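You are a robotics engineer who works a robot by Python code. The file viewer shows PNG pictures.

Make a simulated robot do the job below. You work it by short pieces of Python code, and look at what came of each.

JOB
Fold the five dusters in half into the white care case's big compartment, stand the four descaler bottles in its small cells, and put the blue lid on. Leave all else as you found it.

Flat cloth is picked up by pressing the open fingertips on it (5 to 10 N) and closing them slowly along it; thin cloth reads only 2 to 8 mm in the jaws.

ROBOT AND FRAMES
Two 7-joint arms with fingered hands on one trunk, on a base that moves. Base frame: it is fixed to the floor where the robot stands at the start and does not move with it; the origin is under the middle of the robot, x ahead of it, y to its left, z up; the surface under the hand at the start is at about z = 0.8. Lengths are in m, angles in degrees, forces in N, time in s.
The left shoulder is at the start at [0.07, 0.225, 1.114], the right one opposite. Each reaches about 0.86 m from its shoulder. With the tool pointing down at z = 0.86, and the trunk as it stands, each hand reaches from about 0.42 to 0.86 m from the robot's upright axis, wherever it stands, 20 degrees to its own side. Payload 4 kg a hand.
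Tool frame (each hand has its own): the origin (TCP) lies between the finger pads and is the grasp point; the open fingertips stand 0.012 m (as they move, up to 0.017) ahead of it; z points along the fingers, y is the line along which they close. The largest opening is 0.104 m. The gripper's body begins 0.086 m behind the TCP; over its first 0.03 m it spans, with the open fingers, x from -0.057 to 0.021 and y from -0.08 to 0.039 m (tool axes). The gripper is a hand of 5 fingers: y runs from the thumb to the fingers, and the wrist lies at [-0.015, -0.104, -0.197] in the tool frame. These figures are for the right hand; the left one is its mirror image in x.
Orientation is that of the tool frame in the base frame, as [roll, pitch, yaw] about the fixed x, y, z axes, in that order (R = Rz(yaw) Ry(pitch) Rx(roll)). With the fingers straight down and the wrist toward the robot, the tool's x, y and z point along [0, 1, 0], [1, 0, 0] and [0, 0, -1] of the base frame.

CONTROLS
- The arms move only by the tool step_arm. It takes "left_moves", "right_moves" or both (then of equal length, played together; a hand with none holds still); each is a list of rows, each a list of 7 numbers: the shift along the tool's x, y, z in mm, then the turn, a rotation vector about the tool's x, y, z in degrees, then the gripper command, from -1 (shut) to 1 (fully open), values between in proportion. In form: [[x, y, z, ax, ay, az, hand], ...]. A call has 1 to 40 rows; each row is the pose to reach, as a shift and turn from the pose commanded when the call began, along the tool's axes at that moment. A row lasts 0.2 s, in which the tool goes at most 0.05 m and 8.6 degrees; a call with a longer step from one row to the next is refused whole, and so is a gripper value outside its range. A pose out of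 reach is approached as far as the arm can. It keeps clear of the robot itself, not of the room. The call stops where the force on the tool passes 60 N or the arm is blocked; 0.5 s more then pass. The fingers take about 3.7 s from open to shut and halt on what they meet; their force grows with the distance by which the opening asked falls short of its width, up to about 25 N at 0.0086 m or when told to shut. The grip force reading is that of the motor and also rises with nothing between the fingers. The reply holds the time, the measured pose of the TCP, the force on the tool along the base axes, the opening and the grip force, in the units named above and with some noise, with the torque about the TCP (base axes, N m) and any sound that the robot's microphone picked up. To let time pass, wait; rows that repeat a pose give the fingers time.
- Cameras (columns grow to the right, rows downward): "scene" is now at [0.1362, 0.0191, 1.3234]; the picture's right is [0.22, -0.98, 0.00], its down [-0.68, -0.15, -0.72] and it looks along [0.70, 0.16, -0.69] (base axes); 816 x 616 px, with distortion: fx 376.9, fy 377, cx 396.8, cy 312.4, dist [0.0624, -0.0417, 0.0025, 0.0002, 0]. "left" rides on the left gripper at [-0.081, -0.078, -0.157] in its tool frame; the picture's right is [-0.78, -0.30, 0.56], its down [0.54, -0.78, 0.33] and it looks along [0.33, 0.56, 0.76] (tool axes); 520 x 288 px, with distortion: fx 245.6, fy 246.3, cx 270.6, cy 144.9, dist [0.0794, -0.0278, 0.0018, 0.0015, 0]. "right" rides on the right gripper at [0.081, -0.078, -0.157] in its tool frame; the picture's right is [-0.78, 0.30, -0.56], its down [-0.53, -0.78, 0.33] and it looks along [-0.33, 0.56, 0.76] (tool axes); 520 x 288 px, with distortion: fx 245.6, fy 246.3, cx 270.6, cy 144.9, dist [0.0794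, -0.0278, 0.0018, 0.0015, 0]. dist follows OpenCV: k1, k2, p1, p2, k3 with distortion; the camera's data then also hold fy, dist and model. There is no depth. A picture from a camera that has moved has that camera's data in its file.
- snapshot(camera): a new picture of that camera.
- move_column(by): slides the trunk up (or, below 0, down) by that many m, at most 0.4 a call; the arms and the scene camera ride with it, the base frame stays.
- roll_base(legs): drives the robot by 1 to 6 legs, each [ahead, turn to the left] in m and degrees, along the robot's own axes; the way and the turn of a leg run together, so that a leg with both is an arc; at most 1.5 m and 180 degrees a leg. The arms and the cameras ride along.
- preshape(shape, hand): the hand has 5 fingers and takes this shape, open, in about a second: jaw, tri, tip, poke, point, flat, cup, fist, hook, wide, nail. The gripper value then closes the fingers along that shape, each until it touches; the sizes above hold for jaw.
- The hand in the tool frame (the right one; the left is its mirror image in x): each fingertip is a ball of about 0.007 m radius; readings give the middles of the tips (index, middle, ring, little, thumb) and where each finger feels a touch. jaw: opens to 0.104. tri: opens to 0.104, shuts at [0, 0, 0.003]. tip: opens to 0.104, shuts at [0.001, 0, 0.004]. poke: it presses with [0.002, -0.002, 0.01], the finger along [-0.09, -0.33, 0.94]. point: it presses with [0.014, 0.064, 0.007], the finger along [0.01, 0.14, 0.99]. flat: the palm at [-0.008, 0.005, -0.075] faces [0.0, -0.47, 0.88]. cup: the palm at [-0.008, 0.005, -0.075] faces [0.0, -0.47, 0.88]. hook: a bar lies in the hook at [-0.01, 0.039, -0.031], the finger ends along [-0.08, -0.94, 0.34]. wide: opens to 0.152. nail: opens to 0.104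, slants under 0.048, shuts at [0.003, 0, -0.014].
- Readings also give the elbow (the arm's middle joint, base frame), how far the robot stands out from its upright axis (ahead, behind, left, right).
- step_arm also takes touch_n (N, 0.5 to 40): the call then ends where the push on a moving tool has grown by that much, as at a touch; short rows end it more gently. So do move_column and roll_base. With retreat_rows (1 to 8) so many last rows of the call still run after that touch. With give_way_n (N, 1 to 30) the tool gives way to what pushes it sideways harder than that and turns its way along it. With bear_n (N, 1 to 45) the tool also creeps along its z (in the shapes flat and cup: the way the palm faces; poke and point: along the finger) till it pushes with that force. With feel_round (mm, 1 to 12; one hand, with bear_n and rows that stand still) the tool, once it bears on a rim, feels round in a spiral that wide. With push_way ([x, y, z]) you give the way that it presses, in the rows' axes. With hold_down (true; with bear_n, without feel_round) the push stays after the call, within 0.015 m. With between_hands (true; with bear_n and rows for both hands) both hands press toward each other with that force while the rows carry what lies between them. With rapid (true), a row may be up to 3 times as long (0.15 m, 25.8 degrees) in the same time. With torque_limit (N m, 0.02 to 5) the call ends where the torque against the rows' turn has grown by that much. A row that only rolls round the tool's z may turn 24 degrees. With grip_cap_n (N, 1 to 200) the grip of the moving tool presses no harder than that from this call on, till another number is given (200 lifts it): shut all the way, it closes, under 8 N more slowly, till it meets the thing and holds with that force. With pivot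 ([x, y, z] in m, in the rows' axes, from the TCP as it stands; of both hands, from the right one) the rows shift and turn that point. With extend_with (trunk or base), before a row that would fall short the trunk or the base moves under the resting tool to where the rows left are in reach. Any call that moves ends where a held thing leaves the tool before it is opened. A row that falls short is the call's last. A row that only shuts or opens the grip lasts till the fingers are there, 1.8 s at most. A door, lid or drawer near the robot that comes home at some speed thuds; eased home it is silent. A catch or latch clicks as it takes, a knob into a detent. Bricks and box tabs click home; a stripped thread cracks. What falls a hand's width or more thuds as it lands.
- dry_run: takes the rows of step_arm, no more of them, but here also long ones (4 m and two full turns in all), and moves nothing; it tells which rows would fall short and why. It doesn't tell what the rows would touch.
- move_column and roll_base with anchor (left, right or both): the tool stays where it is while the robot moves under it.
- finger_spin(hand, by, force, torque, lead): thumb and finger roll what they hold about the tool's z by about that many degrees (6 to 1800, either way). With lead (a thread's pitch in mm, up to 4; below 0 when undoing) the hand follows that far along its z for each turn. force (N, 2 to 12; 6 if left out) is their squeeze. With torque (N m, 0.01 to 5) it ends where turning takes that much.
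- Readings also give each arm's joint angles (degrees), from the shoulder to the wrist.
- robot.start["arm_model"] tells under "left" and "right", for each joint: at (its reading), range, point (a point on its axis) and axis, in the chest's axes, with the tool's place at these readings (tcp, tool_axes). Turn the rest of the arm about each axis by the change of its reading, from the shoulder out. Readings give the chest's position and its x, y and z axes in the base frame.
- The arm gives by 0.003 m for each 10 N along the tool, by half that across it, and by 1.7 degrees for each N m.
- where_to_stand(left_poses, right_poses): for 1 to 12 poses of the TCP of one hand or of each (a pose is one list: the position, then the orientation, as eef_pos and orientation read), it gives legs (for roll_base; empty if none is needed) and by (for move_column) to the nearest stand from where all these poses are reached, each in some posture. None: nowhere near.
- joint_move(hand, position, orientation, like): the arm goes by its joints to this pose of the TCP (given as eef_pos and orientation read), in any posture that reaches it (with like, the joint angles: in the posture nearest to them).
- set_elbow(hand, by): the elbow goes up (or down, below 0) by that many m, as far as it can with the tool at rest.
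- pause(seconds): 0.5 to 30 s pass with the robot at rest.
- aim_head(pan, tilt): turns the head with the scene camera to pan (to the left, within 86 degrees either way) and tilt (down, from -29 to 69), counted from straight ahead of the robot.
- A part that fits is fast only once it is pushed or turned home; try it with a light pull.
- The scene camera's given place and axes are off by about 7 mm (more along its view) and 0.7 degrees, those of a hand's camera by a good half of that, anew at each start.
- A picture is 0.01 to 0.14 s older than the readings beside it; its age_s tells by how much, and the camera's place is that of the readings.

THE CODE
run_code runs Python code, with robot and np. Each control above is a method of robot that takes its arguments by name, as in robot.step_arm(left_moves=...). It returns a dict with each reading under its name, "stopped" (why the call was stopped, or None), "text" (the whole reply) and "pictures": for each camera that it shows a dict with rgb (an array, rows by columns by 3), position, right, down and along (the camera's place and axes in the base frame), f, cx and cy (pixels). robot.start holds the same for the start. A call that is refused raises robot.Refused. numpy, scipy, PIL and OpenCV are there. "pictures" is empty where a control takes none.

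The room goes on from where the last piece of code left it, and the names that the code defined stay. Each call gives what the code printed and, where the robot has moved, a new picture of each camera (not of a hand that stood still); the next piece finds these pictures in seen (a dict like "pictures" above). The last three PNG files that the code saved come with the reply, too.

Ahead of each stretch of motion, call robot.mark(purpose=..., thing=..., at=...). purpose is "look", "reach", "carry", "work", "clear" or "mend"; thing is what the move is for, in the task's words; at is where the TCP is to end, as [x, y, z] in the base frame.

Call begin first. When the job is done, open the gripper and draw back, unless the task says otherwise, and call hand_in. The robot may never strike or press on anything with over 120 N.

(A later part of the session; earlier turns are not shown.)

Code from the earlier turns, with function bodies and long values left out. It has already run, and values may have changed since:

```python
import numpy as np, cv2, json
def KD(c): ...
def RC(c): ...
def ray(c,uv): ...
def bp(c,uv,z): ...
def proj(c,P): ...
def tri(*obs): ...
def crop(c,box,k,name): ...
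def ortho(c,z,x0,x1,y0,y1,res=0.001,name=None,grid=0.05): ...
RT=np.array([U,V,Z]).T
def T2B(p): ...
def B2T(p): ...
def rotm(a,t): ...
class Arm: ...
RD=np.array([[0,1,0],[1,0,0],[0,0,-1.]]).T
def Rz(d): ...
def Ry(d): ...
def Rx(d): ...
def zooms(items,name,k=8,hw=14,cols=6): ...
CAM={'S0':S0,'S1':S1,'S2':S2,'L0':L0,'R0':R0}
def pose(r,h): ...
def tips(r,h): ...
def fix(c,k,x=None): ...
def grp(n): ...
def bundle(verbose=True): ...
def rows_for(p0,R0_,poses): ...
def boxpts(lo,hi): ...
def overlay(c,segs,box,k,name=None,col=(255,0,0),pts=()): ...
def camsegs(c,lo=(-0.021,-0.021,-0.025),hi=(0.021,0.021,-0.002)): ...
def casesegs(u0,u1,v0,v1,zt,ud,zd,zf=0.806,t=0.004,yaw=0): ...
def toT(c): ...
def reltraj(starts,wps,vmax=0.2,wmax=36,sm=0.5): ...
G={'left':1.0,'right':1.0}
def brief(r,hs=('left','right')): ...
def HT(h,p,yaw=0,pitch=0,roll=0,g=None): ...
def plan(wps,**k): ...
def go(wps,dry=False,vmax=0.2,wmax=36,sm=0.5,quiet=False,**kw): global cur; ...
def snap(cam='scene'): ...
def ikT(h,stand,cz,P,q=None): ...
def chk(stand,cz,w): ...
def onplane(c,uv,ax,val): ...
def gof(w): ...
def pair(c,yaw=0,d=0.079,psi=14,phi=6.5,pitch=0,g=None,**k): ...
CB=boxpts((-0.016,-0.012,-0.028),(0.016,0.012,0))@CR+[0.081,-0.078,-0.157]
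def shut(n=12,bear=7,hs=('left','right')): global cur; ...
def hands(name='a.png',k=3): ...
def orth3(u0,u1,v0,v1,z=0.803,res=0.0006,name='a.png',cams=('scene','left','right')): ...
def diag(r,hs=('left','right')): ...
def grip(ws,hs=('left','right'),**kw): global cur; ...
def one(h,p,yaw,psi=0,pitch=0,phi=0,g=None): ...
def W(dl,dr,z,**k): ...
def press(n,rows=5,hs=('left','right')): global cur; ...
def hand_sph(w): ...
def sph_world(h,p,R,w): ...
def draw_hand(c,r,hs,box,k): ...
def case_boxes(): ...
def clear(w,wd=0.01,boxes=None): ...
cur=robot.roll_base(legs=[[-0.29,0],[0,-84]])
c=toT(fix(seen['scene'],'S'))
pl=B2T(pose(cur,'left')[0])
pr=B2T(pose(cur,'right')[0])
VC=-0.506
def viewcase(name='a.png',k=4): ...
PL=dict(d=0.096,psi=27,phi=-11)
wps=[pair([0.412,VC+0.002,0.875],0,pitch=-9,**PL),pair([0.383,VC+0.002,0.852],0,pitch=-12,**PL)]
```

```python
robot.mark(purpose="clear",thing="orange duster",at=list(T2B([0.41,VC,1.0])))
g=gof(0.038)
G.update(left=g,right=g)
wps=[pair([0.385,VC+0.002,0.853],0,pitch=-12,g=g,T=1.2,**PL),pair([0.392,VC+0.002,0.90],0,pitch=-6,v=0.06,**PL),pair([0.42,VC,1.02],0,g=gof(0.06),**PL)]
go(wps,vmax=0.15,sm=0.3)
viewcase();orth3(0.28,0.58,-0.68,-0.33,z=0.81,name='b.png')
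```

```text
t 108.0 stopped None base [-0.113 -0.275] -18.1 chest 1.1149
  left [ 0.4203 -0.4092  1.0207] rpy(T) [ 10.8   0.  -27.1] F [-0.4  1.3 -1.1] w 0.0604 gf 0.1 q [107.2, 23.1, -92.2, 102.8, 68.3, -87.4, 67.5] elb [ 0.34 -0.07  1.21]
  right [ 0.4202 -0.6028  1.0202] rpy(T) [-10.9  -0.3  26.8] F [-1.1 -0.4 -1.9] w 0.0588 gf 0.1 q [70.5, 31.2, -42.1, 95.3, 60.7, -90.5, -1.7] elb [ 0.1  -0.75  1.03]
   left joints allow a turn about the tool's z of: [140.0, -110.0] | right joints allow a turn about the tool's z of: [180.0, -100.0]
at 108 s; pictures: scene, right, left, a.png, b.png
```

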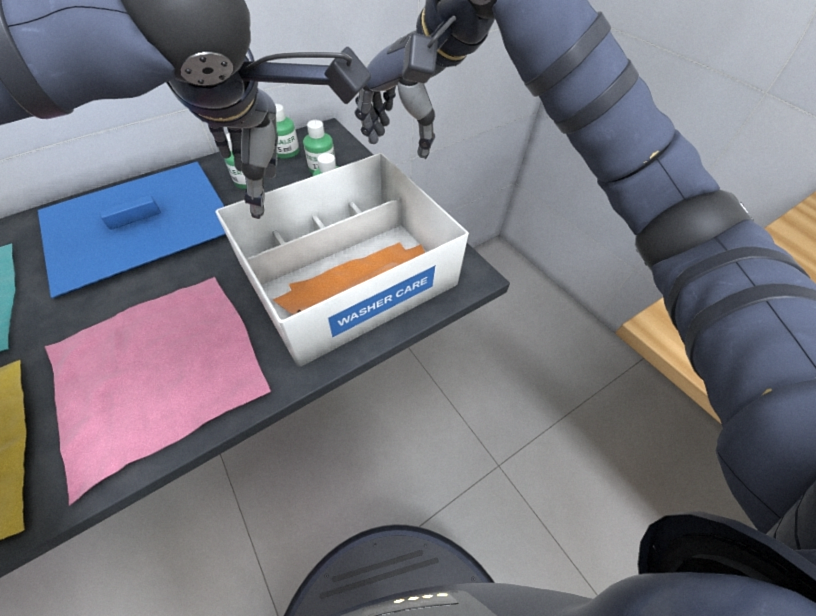

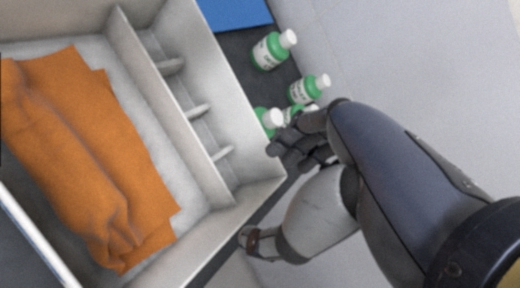

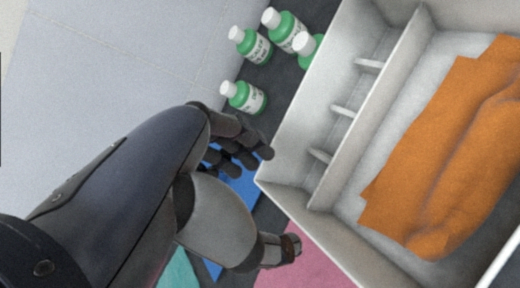

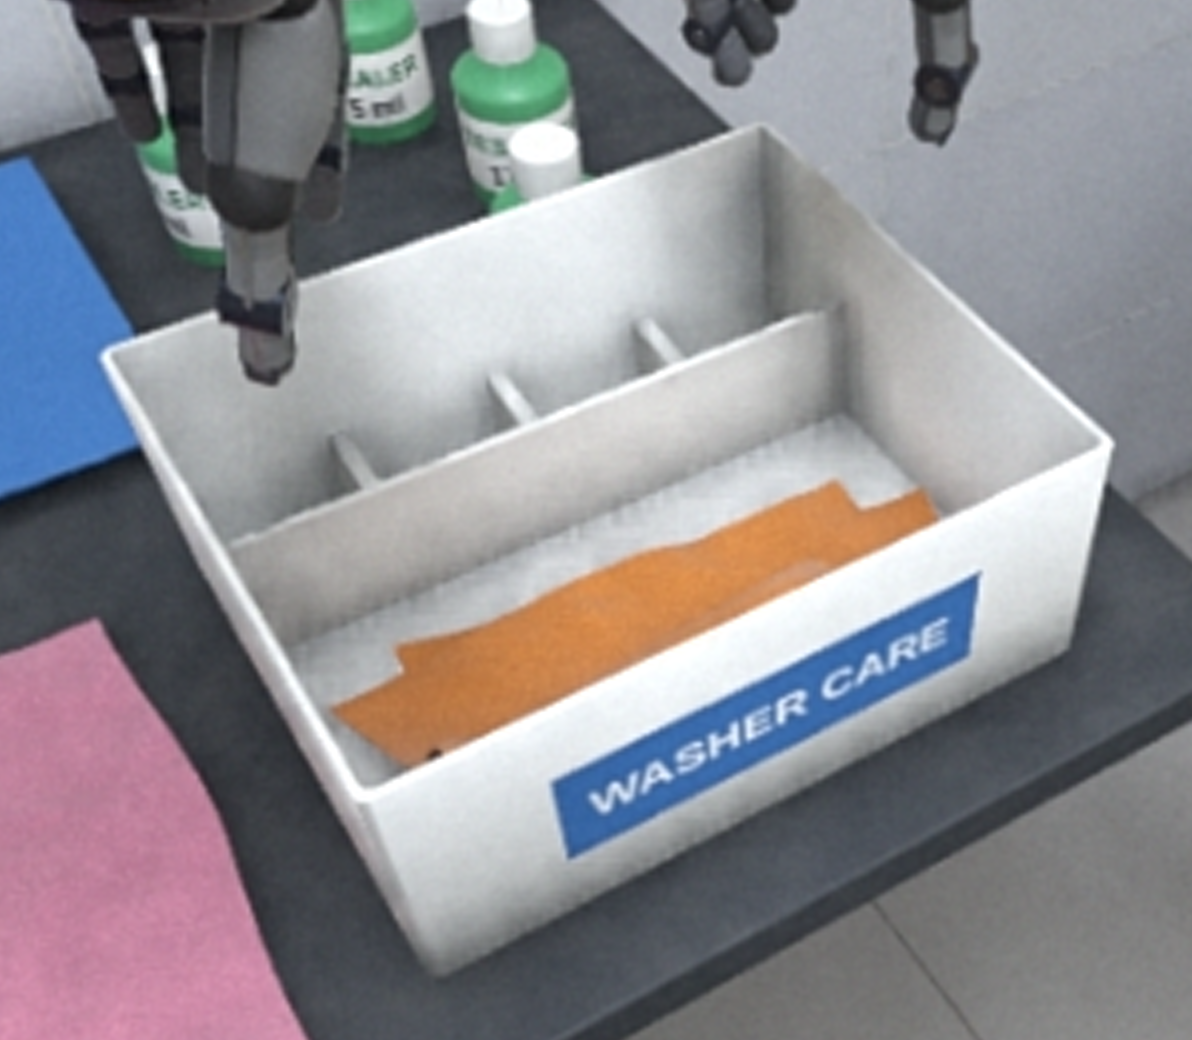

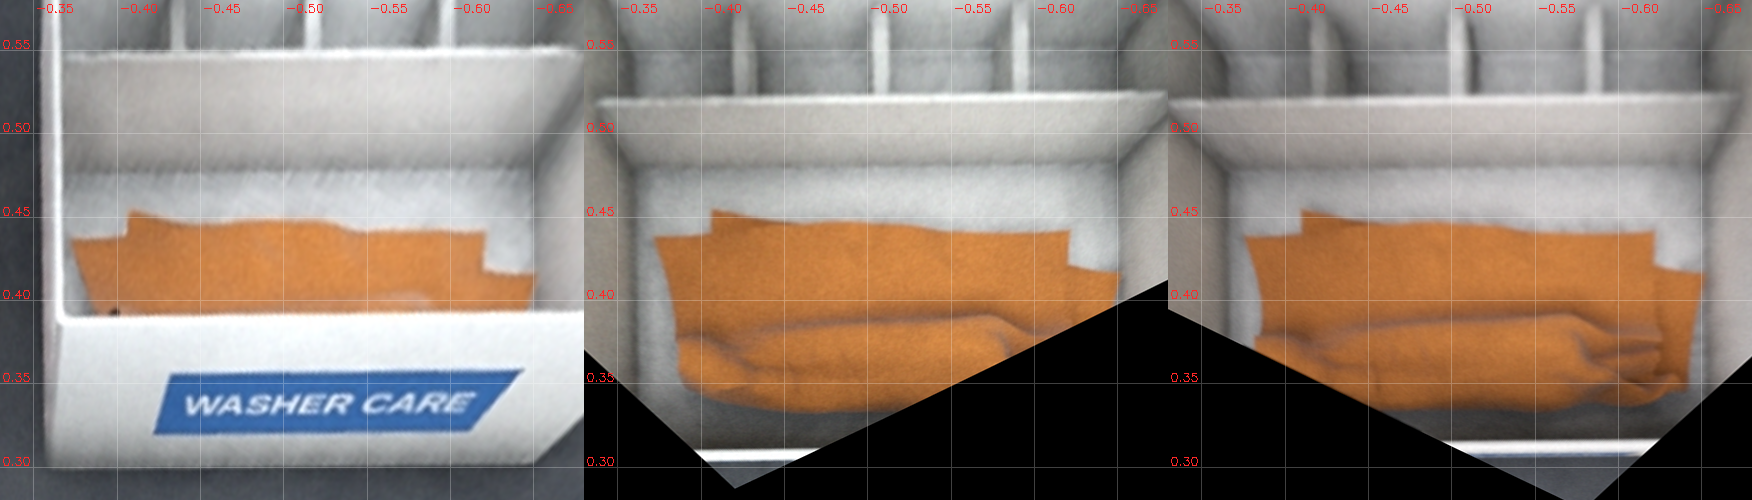

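```python
def point_sph():
    S=[]
    for x in(0.008,-0.011,-0.028,-0.046):
        if x<0: S+=list(np.linspace((x,0.018,-0.072,0.012),(x,0.03,-0.03,0.012),4))+list(np.linspace((x,0.03,-0.028,0.011),(x,-0.005,-0.025,0.011),4))
    ch=[(0.011,0.02,-0.074,0.013),(0.013,0.055,-0.045,0.012),(0.014,0.063,0.0,0.008)]
    for p,q in zip(ch,ch[1:]): S+=list(np.linspace(p,q,5))
    for x in(0.004,-0.02,-0.041): S+=list(np.linspace((x,0.012,-0.078,0.016),(x,-0.04,-0.12,0.017),4))
    S+=list(np.linspace((0.005,-0.03,-0.03,0.018),(0.003,-0.028,-0.088,0.02),4))
    return np.vstack([S,hand_sph(0)[-25:]])
PT=np.array([0.014,0.064,0.007])
def ptpose(h,tip,yaw,pitch,roll=0,g=None):
    R=RT@Rz(yaw)@Ry(pitch)@Rx(roll)@RD;o=PT*([-1,1,1] if h=='left' else 1)
    return (T2B(tip)-R@o,R,g)
def clearS(h,P_,S,boxes=None):
    S=S.copy()
    if h=='left':S[:,0]*=-1
    P=B2T(P_[0]+S[:,:3]@P_[1].T)
    return {n:int(1000*(np.linalg.norm(np.maximum(np.maximum(np.array(lo)-P,P-np.array(hi)),0),axis=1)-S[:,3]).min()) for n,(lo,hi) in (boxes or case_boxes()).items()}
def stand(): 
    x=cur['robot x, y, heading'];return (*B2T([x[0],x[1],0])[:2],x[2]-20)
for yaw,pit,roll in((20,20,0),(30,20,5),(35,15,5),(45,15,0)):
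    for tip in([0.42,-0.386,0.805],[0.445,-0.399,0.805]):
        P=ptpose('right',tip,yaw,pit,roll);print(yaw,pit,roll,clearS('right',P,point_sph()));chk(stand(),1.115,{'right':P})
```

```text
20 20 0 {'near': 22, 'far': 109, 'R': 180, 'L': 11, 'div': 40, 'floor': 0}
(np.float64(-0.1133092118750531), np.float64(-0.275351706920902), -18.1) 1.115  r e0.000 a0.0 q[ 79  18 -87  92  70 -77  37] elb[ 0.16 -0.69  1.06]
20 20 0 {'near': 47, 'far': 84, 'R': 167, 'L': 24, 'div': 15, 'floor': 0}
(np.float64(-0.1133092118750531), np.float64(-0.275351706920902), -18.1) 1.115  r e0.000 a0.0 q[ 78  17 -85  86  70 -77  31] elb[ 0.16 -0.68  1.05]
30 20 5 {'near': 31, 'far': 101, 'R': 166, 'L': 14, 'div': 34, 'floor': 0}
(np.float64(-0.1133092118750531), np.float64(-0.275351706920902), -18.1) 1.115  r e0.000 a0.0 q[ 76  19 -82  88  75 -75  22] elb[ 0.15 -0.69  1.04]
30 20 5 {'near': 56, 'far': 76, 'R': 154, 'L': 27, 'div': 10, 'floor': 0}
(np.float64(-0.1133092118750531), np.float64(-0.275351706920902), -18.1) 1.115  r e0.000 a0.0 q[ 76  18 -80  81  76 -75  16] elb[ 0.15 -0.69  1.04]
35 15 5 {'near': 31, 'far': 101, 'R': 153, 'L': 15, 'div': 33, 'floor': 0}
(np.float64(-0.1133092118750531), np.float64(-0.275351706920902), -18.1) 1.115  r e0.000 a0.0 q[ 71  22 -77  91  72 -73  15] elb[ 0.13 -0.7   1.02]
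35 15 5 {'near': 56, 'far': 76, 'R': 141, 'L': 28, 'div': 8, 'floor': 0}
(np.float64(-0.1133092118750531), np.float64(-0.275351706920902), -18.1) 1.115  r e0.000 a0.0 q[ 71  20 -75  84  73 -73   9] elb[ 0.14 -0.7   1.02]
45 15 0 {'near': 39, 'far': 93, 'R': 156, 'L': 11, 'div': 24, 'floor': 0}
(np.float64(-0.1133092118750531), np.float64(-0.275351706920902), -18.1) 1.115  r e0.000 a0.0 q[ 72  21 -78  89  72 -73   2] elb[ 0.14 -0.7   1.02]
45 15 0 {'near': 64, 'far': 68, 'R': 144, 'L': 24, 'div': 0, 'floor': 0}
(np.float64(-0.1133092118750531), np.float64(-0.275351706920902), -18.1) 1.115  r e0.000 a0.0 q[ 72  19 -76  82  73 -73  -3] elb[ 0.15 -0.69  1.02]
at 108 s; pictures: none, as the robot has not moved
```

```python
robot.mark(purpose="mend",thing="orange duster",at=list(ptpose('right',[0.445,-0.399,0.805],28,15,3)[0]))
cur=robot.preshape(shape='point',hand='right');G['right']=1
print(cur['right_fingertips'])
pk=pair([0.41,-0.18,1.0],0,d=0.1,psi=7.5,phi=0,g=1)
P=lambda t:ptpose('right',t,28,15,3)
go([dict(left=pk['left'],right=P([0.42,-0.39,0.95])),dict(right=P([0.421,-0.387,0.83]),v=0.12)],vmax=0.2)
print(B2T(tips(cur,'right')))
viewcase();hands('b.png',k=2)
```

```text
[[0.0135, 0.0676, -0.002], [-0.0109, -0.0072, -0.052], [-0.0245, -0.0096, -0.0583], [-0.0371, -0.0105, -0.0589], [0.0186, 0.0336, -0.0267]]
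t 113.2 stopped None base [-0.113 -0.275] -18.1 chest 1.1148
  left [ 0.4087 -0.0804  1.    ] rpy(T) [ 0.1  0.  -7.3] F [-0.2 -1.2 -0.9] w 0.0964 gf 0.0 q [106.2, 85.9, -88.6, 131.8, 71.7, -82.0, 57.0] elb [0.16 0.21 1.13]
  right [ 0.374  -0.4288  0.8527] rpy(T) [ 2.9 15.2 28.2] F [ 0.7 -1.   0.9] w 0.0 gf 0.1 q [59.8, 16.1, -58.1, 94.4, 56.3, -90.5, 18.3] elb [ 0.13 -0.67  0.96]
   left joints allow a turn about the tool's z of: [220.0, -120.0] | right joints allow a turn about the tool's z of: [140.0, -100.0]
[[ 0.4209 -0.3877  0.8373]
 [ 0.3875 -0.4366  0.9102]
 [ 0.3939 -0.4499  0.9146]
 [ 0.4001 -0.4616  0.918 ]
 [ 0.3991 -0.3963  0.8722]]
at 114 s; pictures: scene, right, left, a.png, b.png
```

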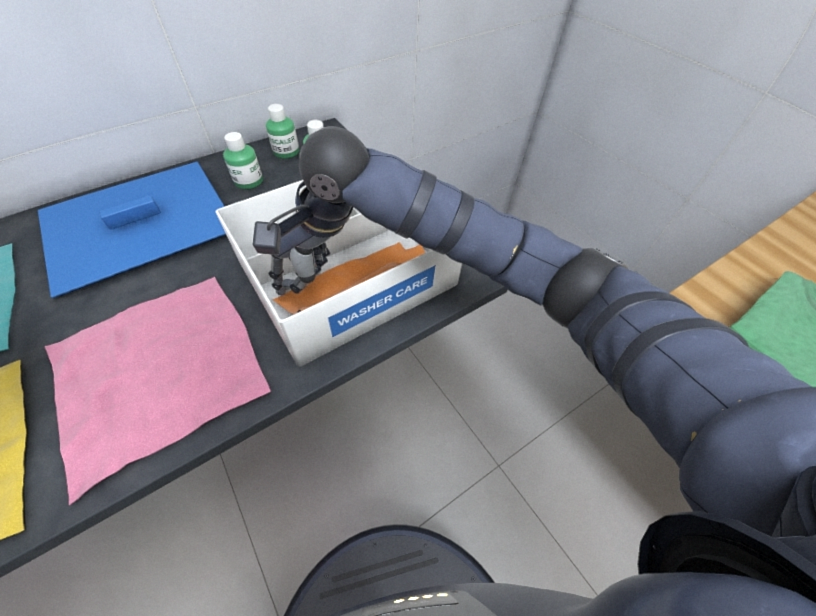

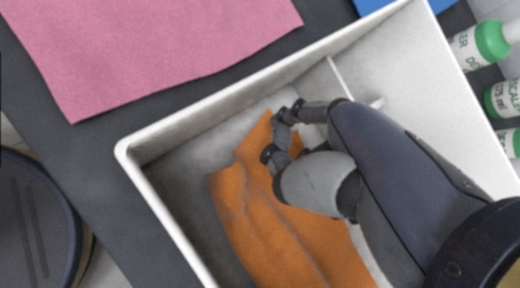

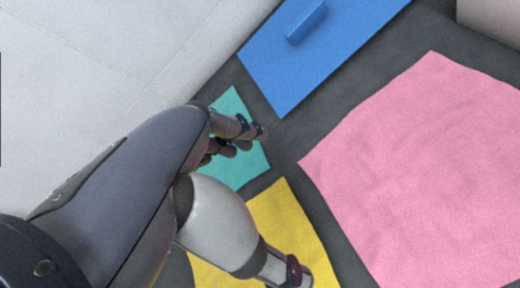

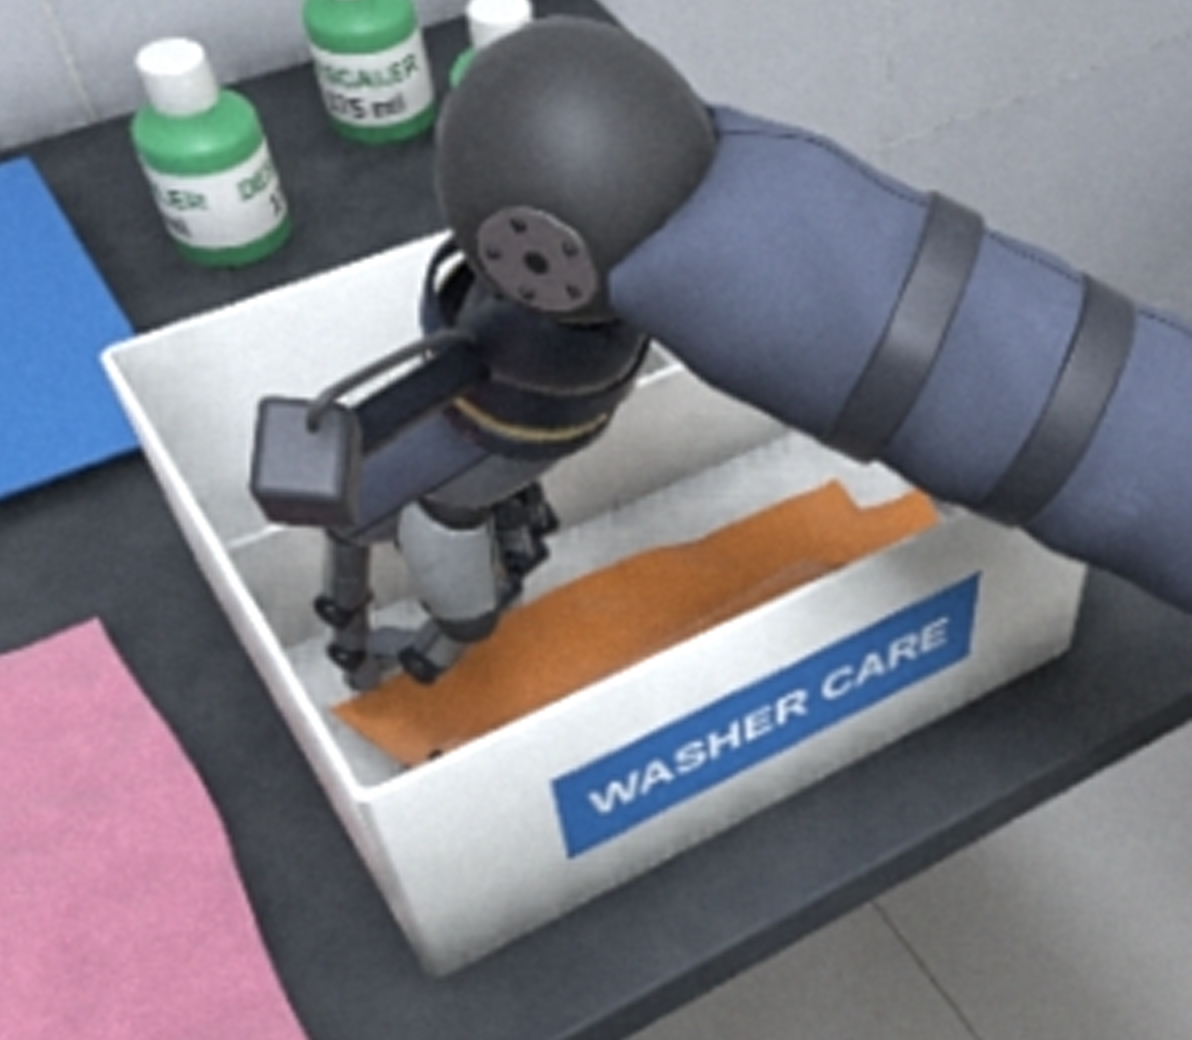

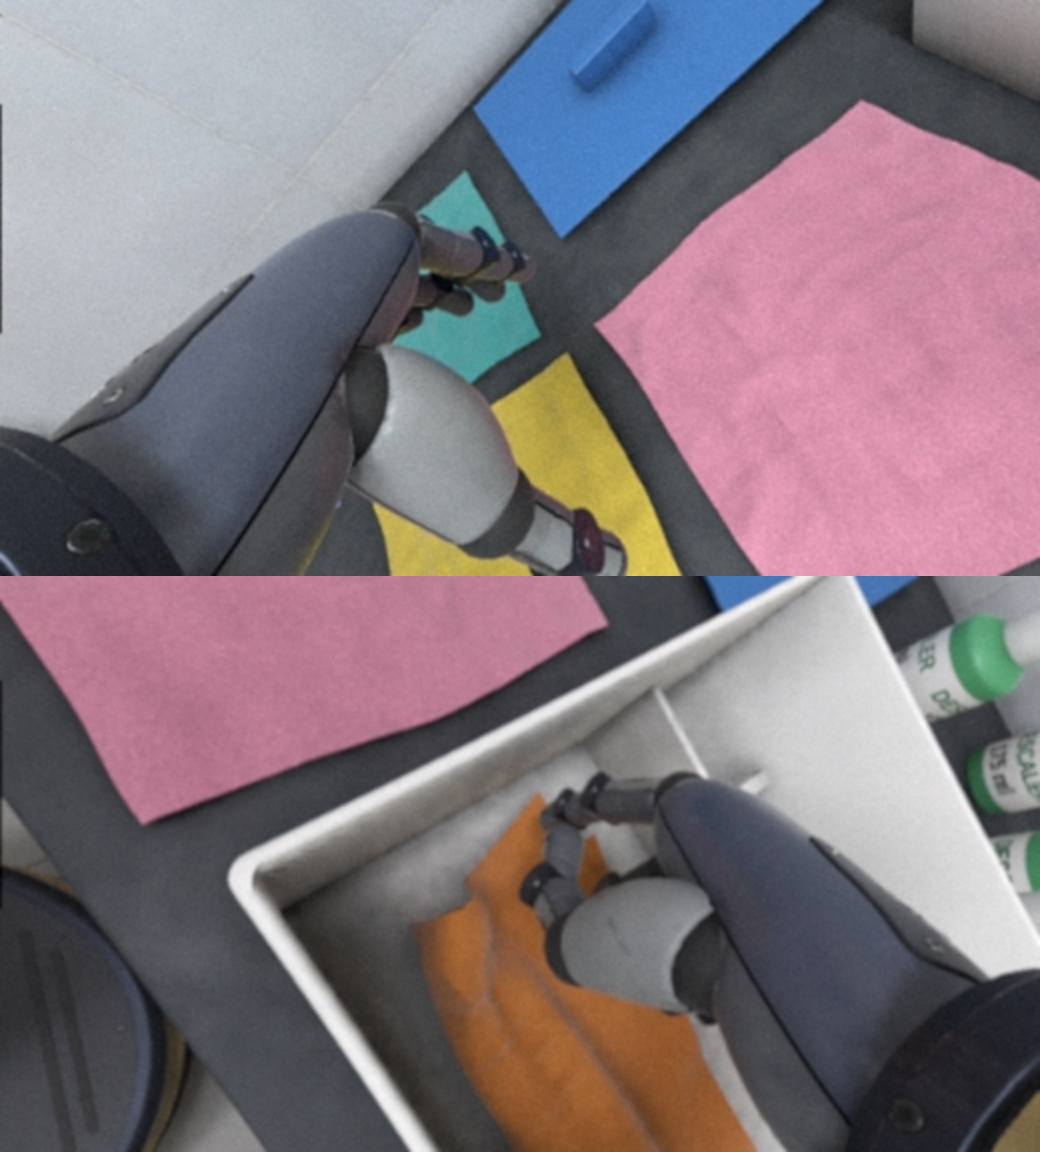

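```python
go([dict(right=P([0.421,-0.387,0.809]))],vmax=0.05,sm=0.3,quiet=True)
cur=robot.step_arm(right_moves=[[0,0,0,0,0,0,1]]*5,bear_n=2.5);diag(cur,['right'])
p,R=pose(cur,'right')
go([dict(right=(p+T2B([0.026,-0.014,0]),R,None))],vmax=0.03,sm=0.3,quiet=True);diag(cur,['right']);print(B2T(tips(cur,'right'))[0])
p,R=pose(cur,'right')
go([dict(right=(p+T2B([-0.002,0,0.03]),R,None),v=0.08),dict(right=(p+T2B([0.0,-0.01,0.15]),R,None))],vmax=0.18,sm=0.3,quiet=True)
viewcase();orth3(0.28,0.58,-0.68,-0.33,z=0.808,name='b.png')
```

```text
right z 0.8274 w 0.096 gf 0.0 Ftool [-0.4 -0.4 -2.3] Mtool [-0.23  0.11 -0.29] tip z [0.8134 0.8849 0.8893 0.8927 0.8472] y [ 0.0626 -0.0071 -0.0089 -0.0099  0.031 ] None
   right z 0.8278 w 0.0 gf 0.1 Ftool [ 1.7 -2.1 -1.7] Mtool [-0.48 -0.16 -0.14] tip z [0.8127 0.8853 0.8897 0.893  0.8476] y [ 0.0631 -0.0071 -0.0089 -0.0099  0.031 ] None
[ 0.4472 -0.3993  0.8127]
at 125 s; pictures: scene, right, a.png, b.png
```

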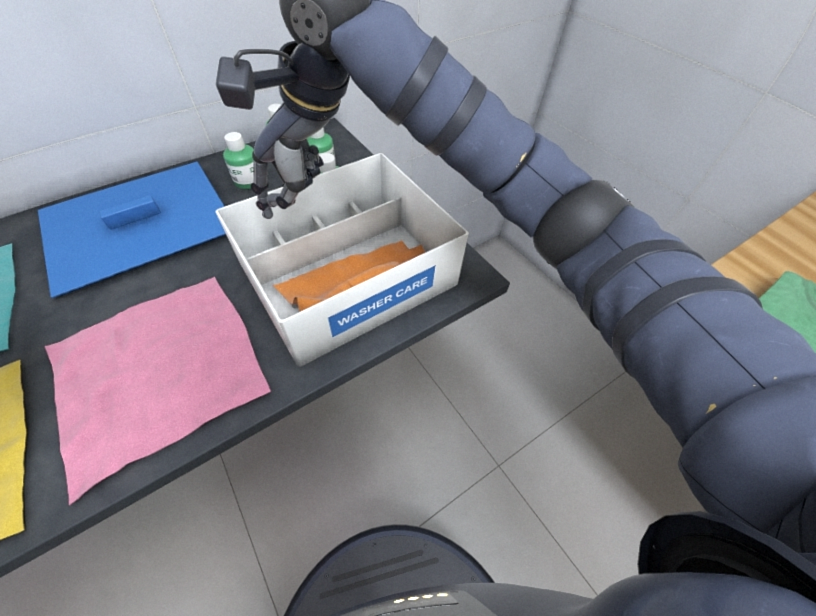

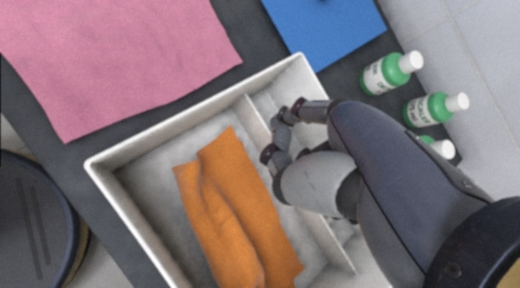

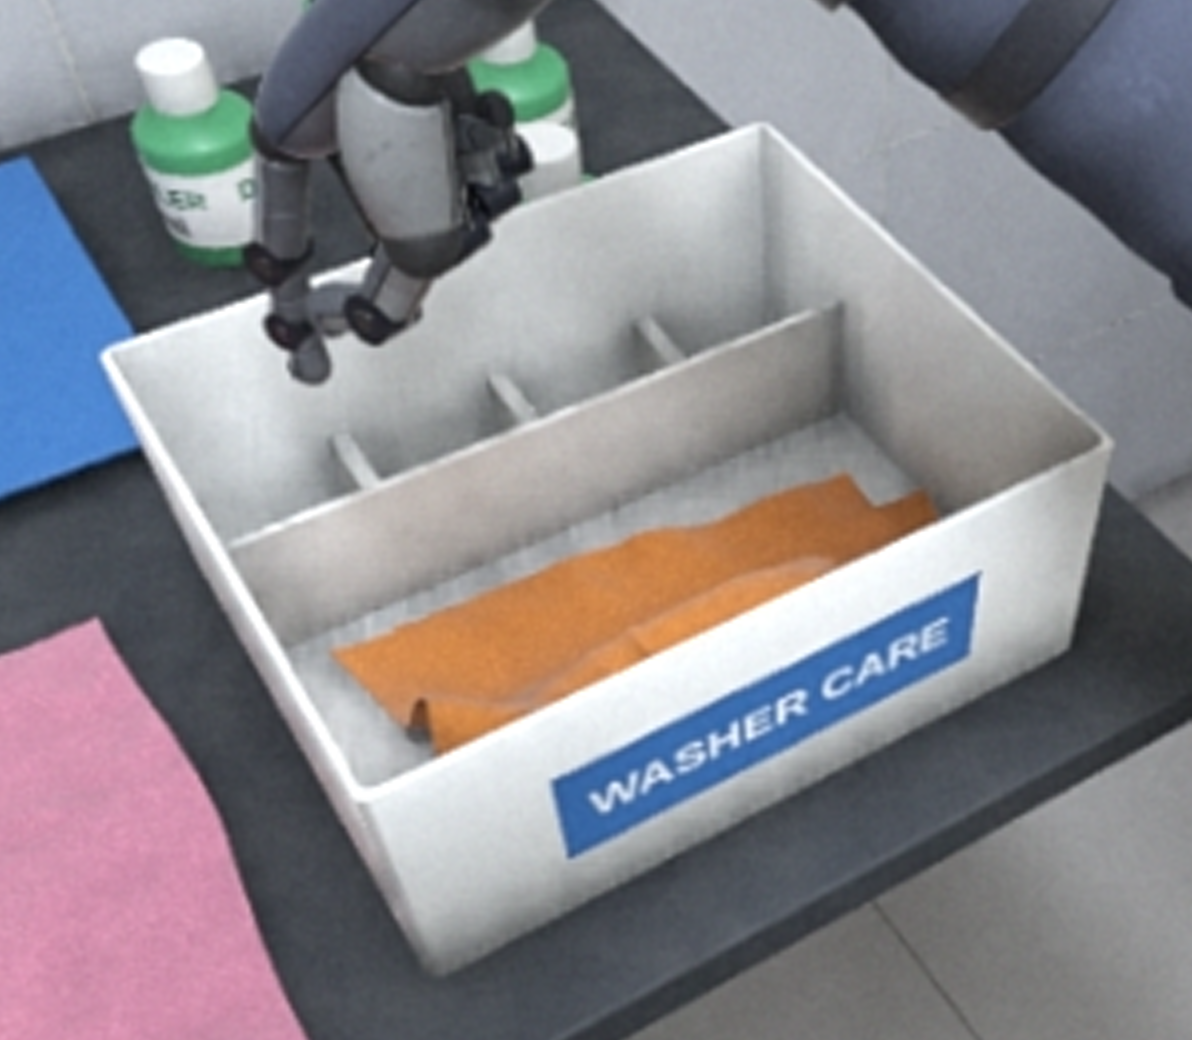

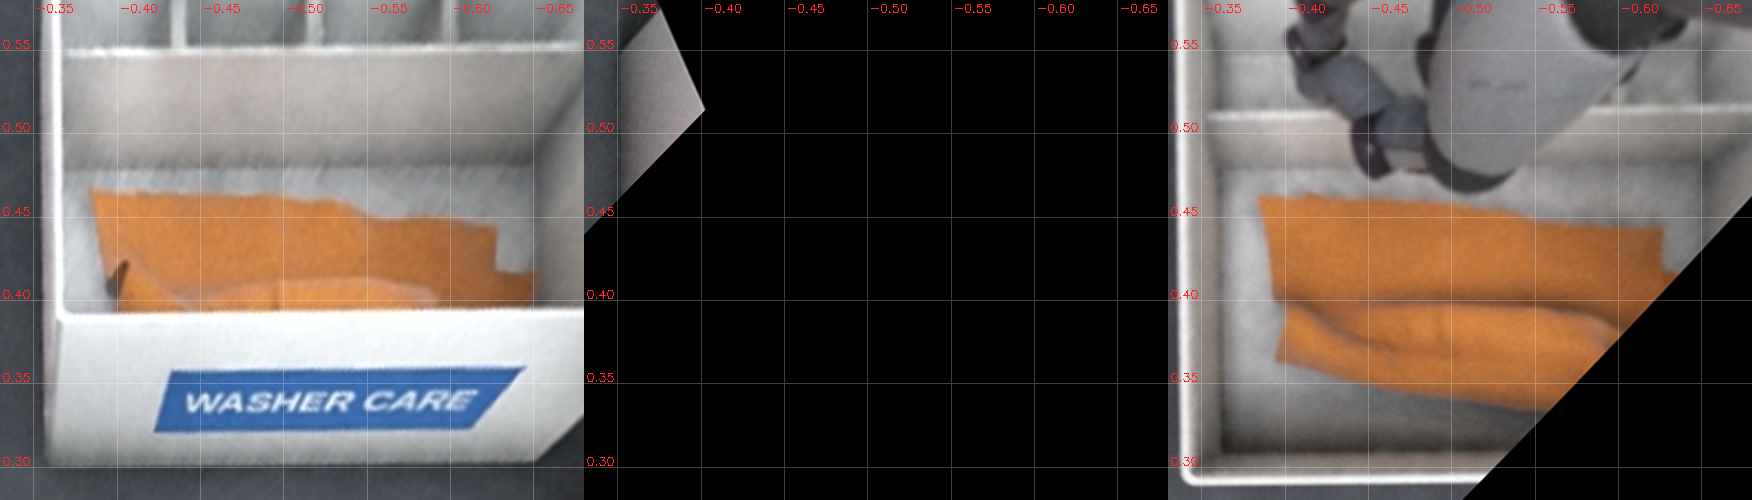

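```python
PK=dict(d=0.094,psi=9,phi=3)
w=pair([0,0,0],0,**PK);print('camera gap',-2*B2T(w['right'][0]+CB@w['right'][1].T)[:,1].max())
ortho(toT(snap()),0.803,0.24,0.58,-0.36,0.0,0.0004,'a.png',grid=0.02)
CC=np.array([0.41,-0.186,0.80]);CY=1.7
GP=CC+Rz(CY)@[0.011,0,0]
w=pair(GP+[0,0,0.012],CY,pitch=-1,**PK);print(clear(w,0.075));chk(stand(),1.115,w)
```

```text
camera gap 0.018618336083838304
{'near': 38, 'far': 69, 'R': 295, 'L': 9, 'div': 28, 'floor': 35, 'hands': 20}
(np.float64(-0.1133092118750531), np.float64(-0.275351706920902), -18.1) 1.115  l e0.000 a0.0 q[ 27  81 -47 129  37 -60  70] elb[0.16 0.21 1.06] r e0.000 a0.0 q[ 65   2 -81  88  35 -72  58] elb[ 0.17 -0.59  0.98]
at 127 s; pictures: a.png
```

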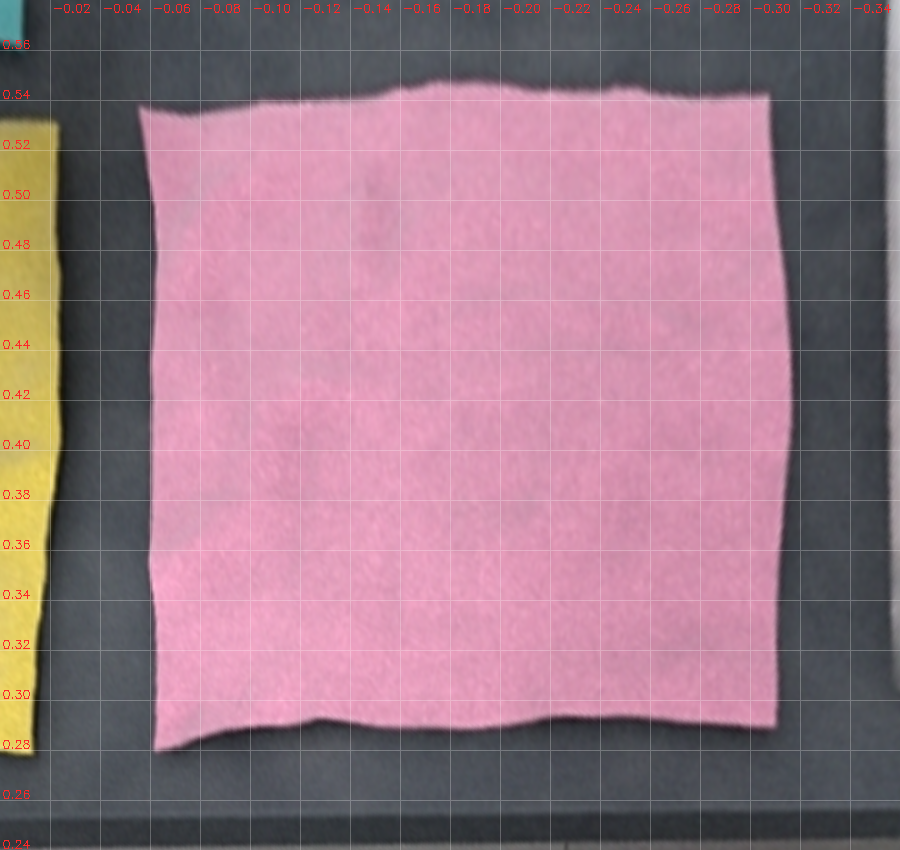

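```python
CC=np.array([0.413,-0.187,0.80]);CY=1.2
GP=CC+Rz(CY)@[0.011,0,0]
robot.mark(purpose="reach",thing="pink duster",at=list(T2B(GP+[0,0,0.012])))
cur=robot.preshape(shape='jaw',hand='right');G['right']=1
g=gof(0.078)
wps=[pair(GP+[0,0.008,0.15],CY,g=g,pitch=-1,**PK),pair(GP+[0,0,0.05],CY,pitch=-1,**PK),pair(GP+[0,0,0.018],CY,pitch=-1,v=0.08,**PK)]
go(wps,grip_cap_n=200)
robot.mark(purpose="work",thing="pink duster",at=list(T2B(GP+[0,0,0.012])))
w=pair(GP+[0,0,0.012],CY,pitch=-1,T=0.3,**PK)
go([w,dict(w,T=1.0)],sm=0.2,bear_n=8,quiet=True);print(cur['stopped']);diag(cur)
grip([0.072,0.066,0.06,0.054])
hands('b.png',k=2)
orth3(0.26,0.58,-0.36,0.0)
```

```text
t 131.8 stopped None base [-0.113 -0.275] -18.1 chest 1.1149
  left [ 0.4223 -0.0926  0.8183] rpy(T) [-2.8 -1.2 -7.7] F [-0.2 -1.2 -1.3] w 0.076 gf 0.1 q [82.1, 83.5, -103.4, 128.5, 38.2, -55.5, 75.1] elb [0.18 0.21 1.1 ]
  right [ 0.4253 -0.2807  0.819 ] rpy(T) [ 3.2 -1.  10.4] F [-0.7 -0.7  1.6] w 0.078 gf 0.1 q [62.6, 0.8, -76.5, 87.4, 33.1, -74.6, 54.4] elb [ 0.17 -0.59  0.97]
   left joints allow a turn about the tool's z of: [220.0, -110.0] | right joints allow a turn about the tool's z of: [50.0, -110.0]
None
   left z 0.8123 w 0.0788 gf 0.1 Ftool [ 1.6  1.1 -9. ] Mtool [ 0.03 -0.11  0.05] tip z [0.8097 0.8087 0.8118 0.8247 0.8091] y [ 0.0463  0.0459  0.0466  0.0479 -0.0458] None
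   right z 0.8123 w 0.078 gf 0.1 Ftool [-0.6 -0.4 -5.7] Mtool [-0.01 -0.08 -0.24] tip z [0.8094 0.8087 0.8121 0.8249 0.8084] y [ 0.0451  0.0457  0.0472  0.0475 -0.0464] None
135.4 stopped in row 2 (right hand): the held thing left the tool; the commanded pose is now the measured one
   left z 0.8120 w 0.032 gf 3.6 Ftool [-1.2  0.2 -0.8] Mtool [-0.14  0.04  0.01] tip z [0.8095 0.8095 0.8102 0.8228 0.8104] y [ 0.0196  0.0228  0.0175  0.0199 -0.0199] None
   right z 0.8128 w 0.0724 gf 0.0 Ftool [-0.8 -0.1 -0.1] Mtool [-0.04  0.06 -0.33] tip z [0.8092 0.8087 0.8126 0.8228 0.8095] y [ 0.0395  0.0401  0.0415  0.0416 -0.0522] None
at 136 s; pictures: scene, right, left, b.png, a.png
```

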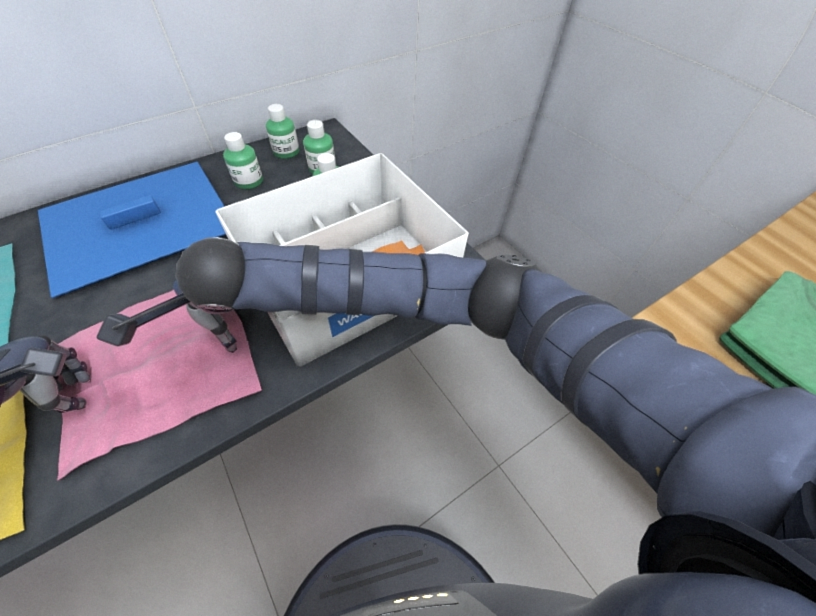

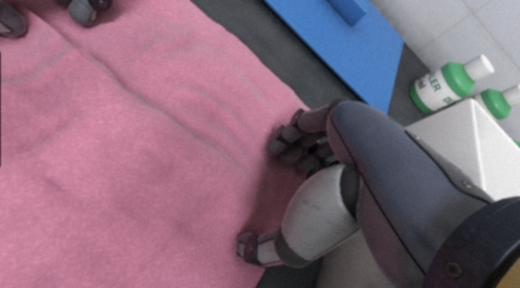

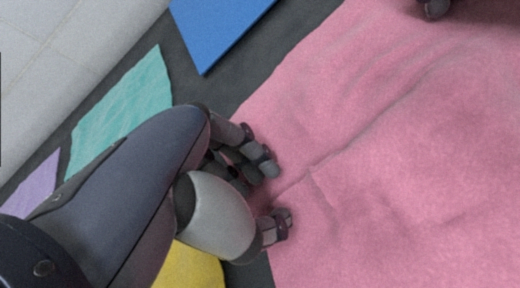

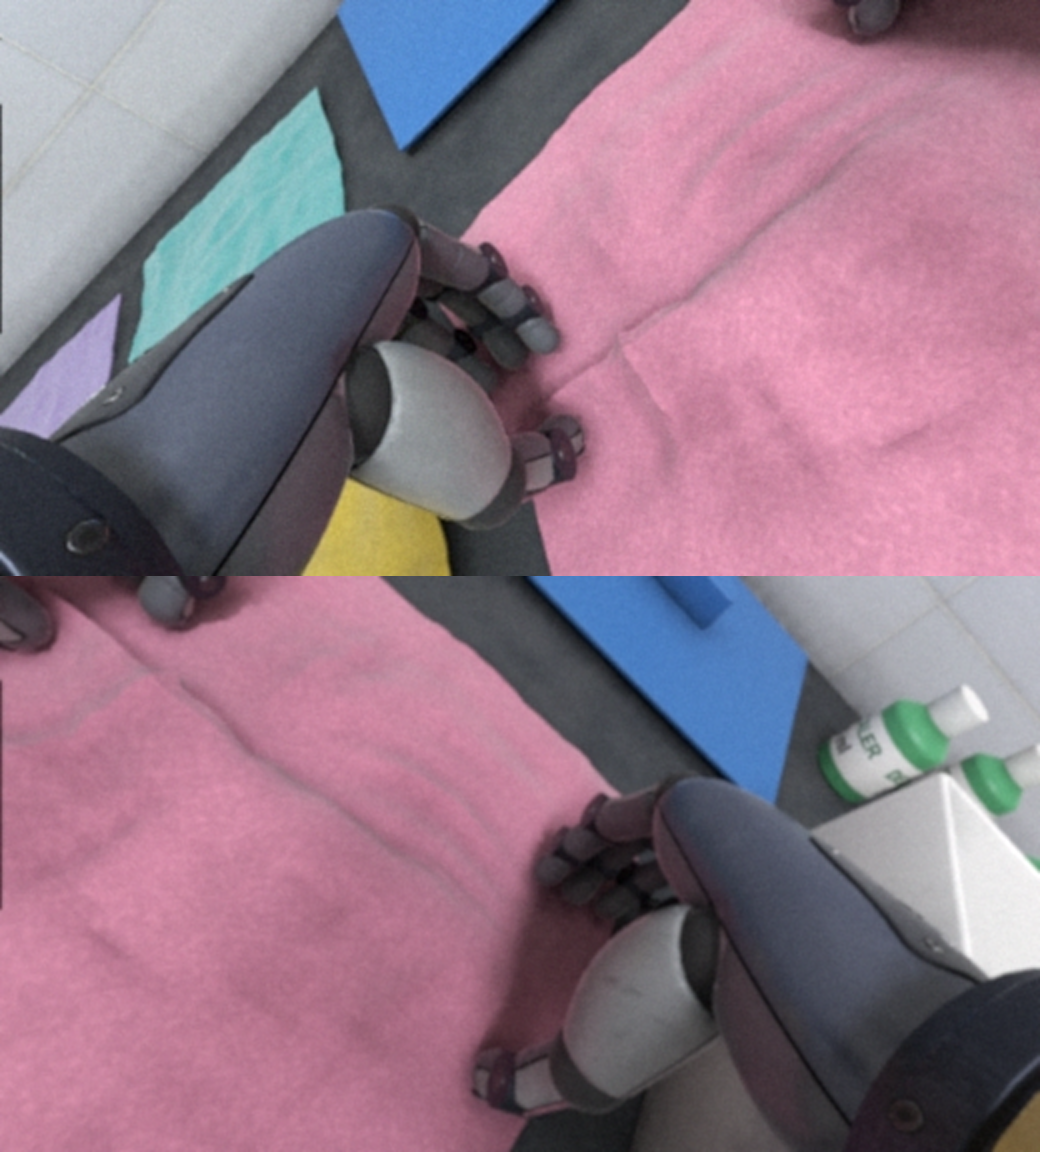

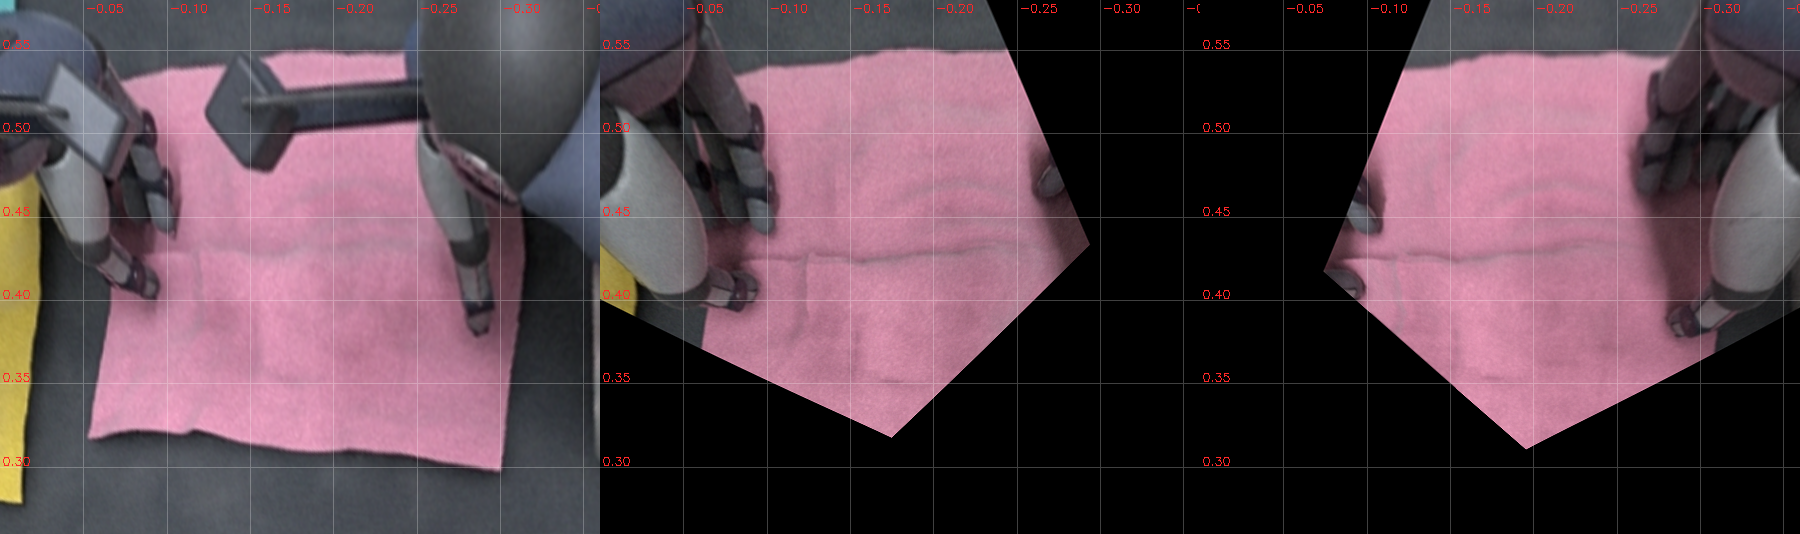

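```python
def thumbpose(h,tip,w,yaw,pitch,psi=9,phi=3):
    P=one(h,[0,0,0],yaw,psi,pitch,phi);o=np.array([0,-(w/2+0.0075),0.003])
    return (T2B(tip)-P[1]@o,P[1],gof(w))
tl=B2T(tips(cur,'left'))[4];tr_=B2T(tips(cur,'right'))[4];print(tl,tr_)
for h in G:G[h]=gof(cur[h+'_grip_width'])
tl[2]=tr_[2]=0.8105
WO=0.072
go([dict(left=thumbpose('left',tl,WO,CY,-7),right=thumbpose('right',tr_,WO,CY,-7),T=1.5)],sm=0.3,quiet=True);print(cur['stopped']);diag(cur)
tl=B2T(tips(cur,'left'))[4];tr_=B2T(tips(cur,'right'))[4];print(tl,tr_)
tl[2]=tr_[2]=0.809
w0=dict(left=thumbpose('left',tl,WO,CY,-7),right=thumbpose('right',tr_,WO,CY,-7),T=0.7)
w1=dict(left=thumbpose('left',[0.443,-0.093,0.809],WO,CY,-7),right=thumbpose('right',[0.450,-0.281,0.809],WO,CY,-7),v=0.04)
print(clear(w1,WO))
go([w0,w1],sm=0.3,bear_n=5,quiet=True);print(cur['stopped']);diag(cur)
print(B2T(tips(cur,'left'))[4],B2T(tips(cur,'right'))[4])
hands('b.png',k=2)
orth3(0.26,0.60,-0.36,0.0)
```

```text
[ 0.4049 -0.0908  0.8104] [ 0.3758 -0.2902  0.8095]
None
   left z 0.8177 w 0.0736 gf 0.1 Ftool [-0.3 -0.5 -1.4] Mtool [ 0.09 -0.14 -0.12] tip z [0.819  0.8182 0.8216 0.8343 0.8099] y [ 0.0431  0.0427  0.0429  0.0446 -0.0437] None
   right z 0.8183 w 0.072 gf 0.0 Ftool [-2.2 -0.3  0.4] Mtool [-0.12  0.45 -0.25] tip z [0.8191 0.8189 0.8225 0.8346 0.8107] y [ 0.0432  0.0431  0.0443  0.0423 -0.0438] None
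[ 0.4049 -0.0918  0.8099] [ 0.3758 -0.2893  0.8107]
{'near': 64, 'far': 35, 'R': 300, 'L': 15, 'div': 35, 'floor': 44, 'hands': 7}
None
   left z 0.8171 w 0.07 gf 0.1 Ftool [-1.9 -1.6 -3.5] Mtool [ 0.02 -0.14 -0.37] tip z [0.8187 0.8179 0.8212 0.8339 0.8088] y [ 0.0431  0.0427  0.0429  0.0446 -0.0421] None
   right z 0.8178 w 0.0724 gf 0.0 Ftool [ 0.5 -3.8 -2.1] Mtool [-0.38 -0.04 -0.09] tip z [0.8186 0.8186 0.8222 0.8344 0.809 ] y [ 0.0432  0.0431  0.0443  0.0423 -0.0431] None
[ 0.4433 -0.0937  0.8088] [ 0.4496 -0.2812  0.809 ]
at 142 s; pictures: scene, right, left, b.png, a.png
```

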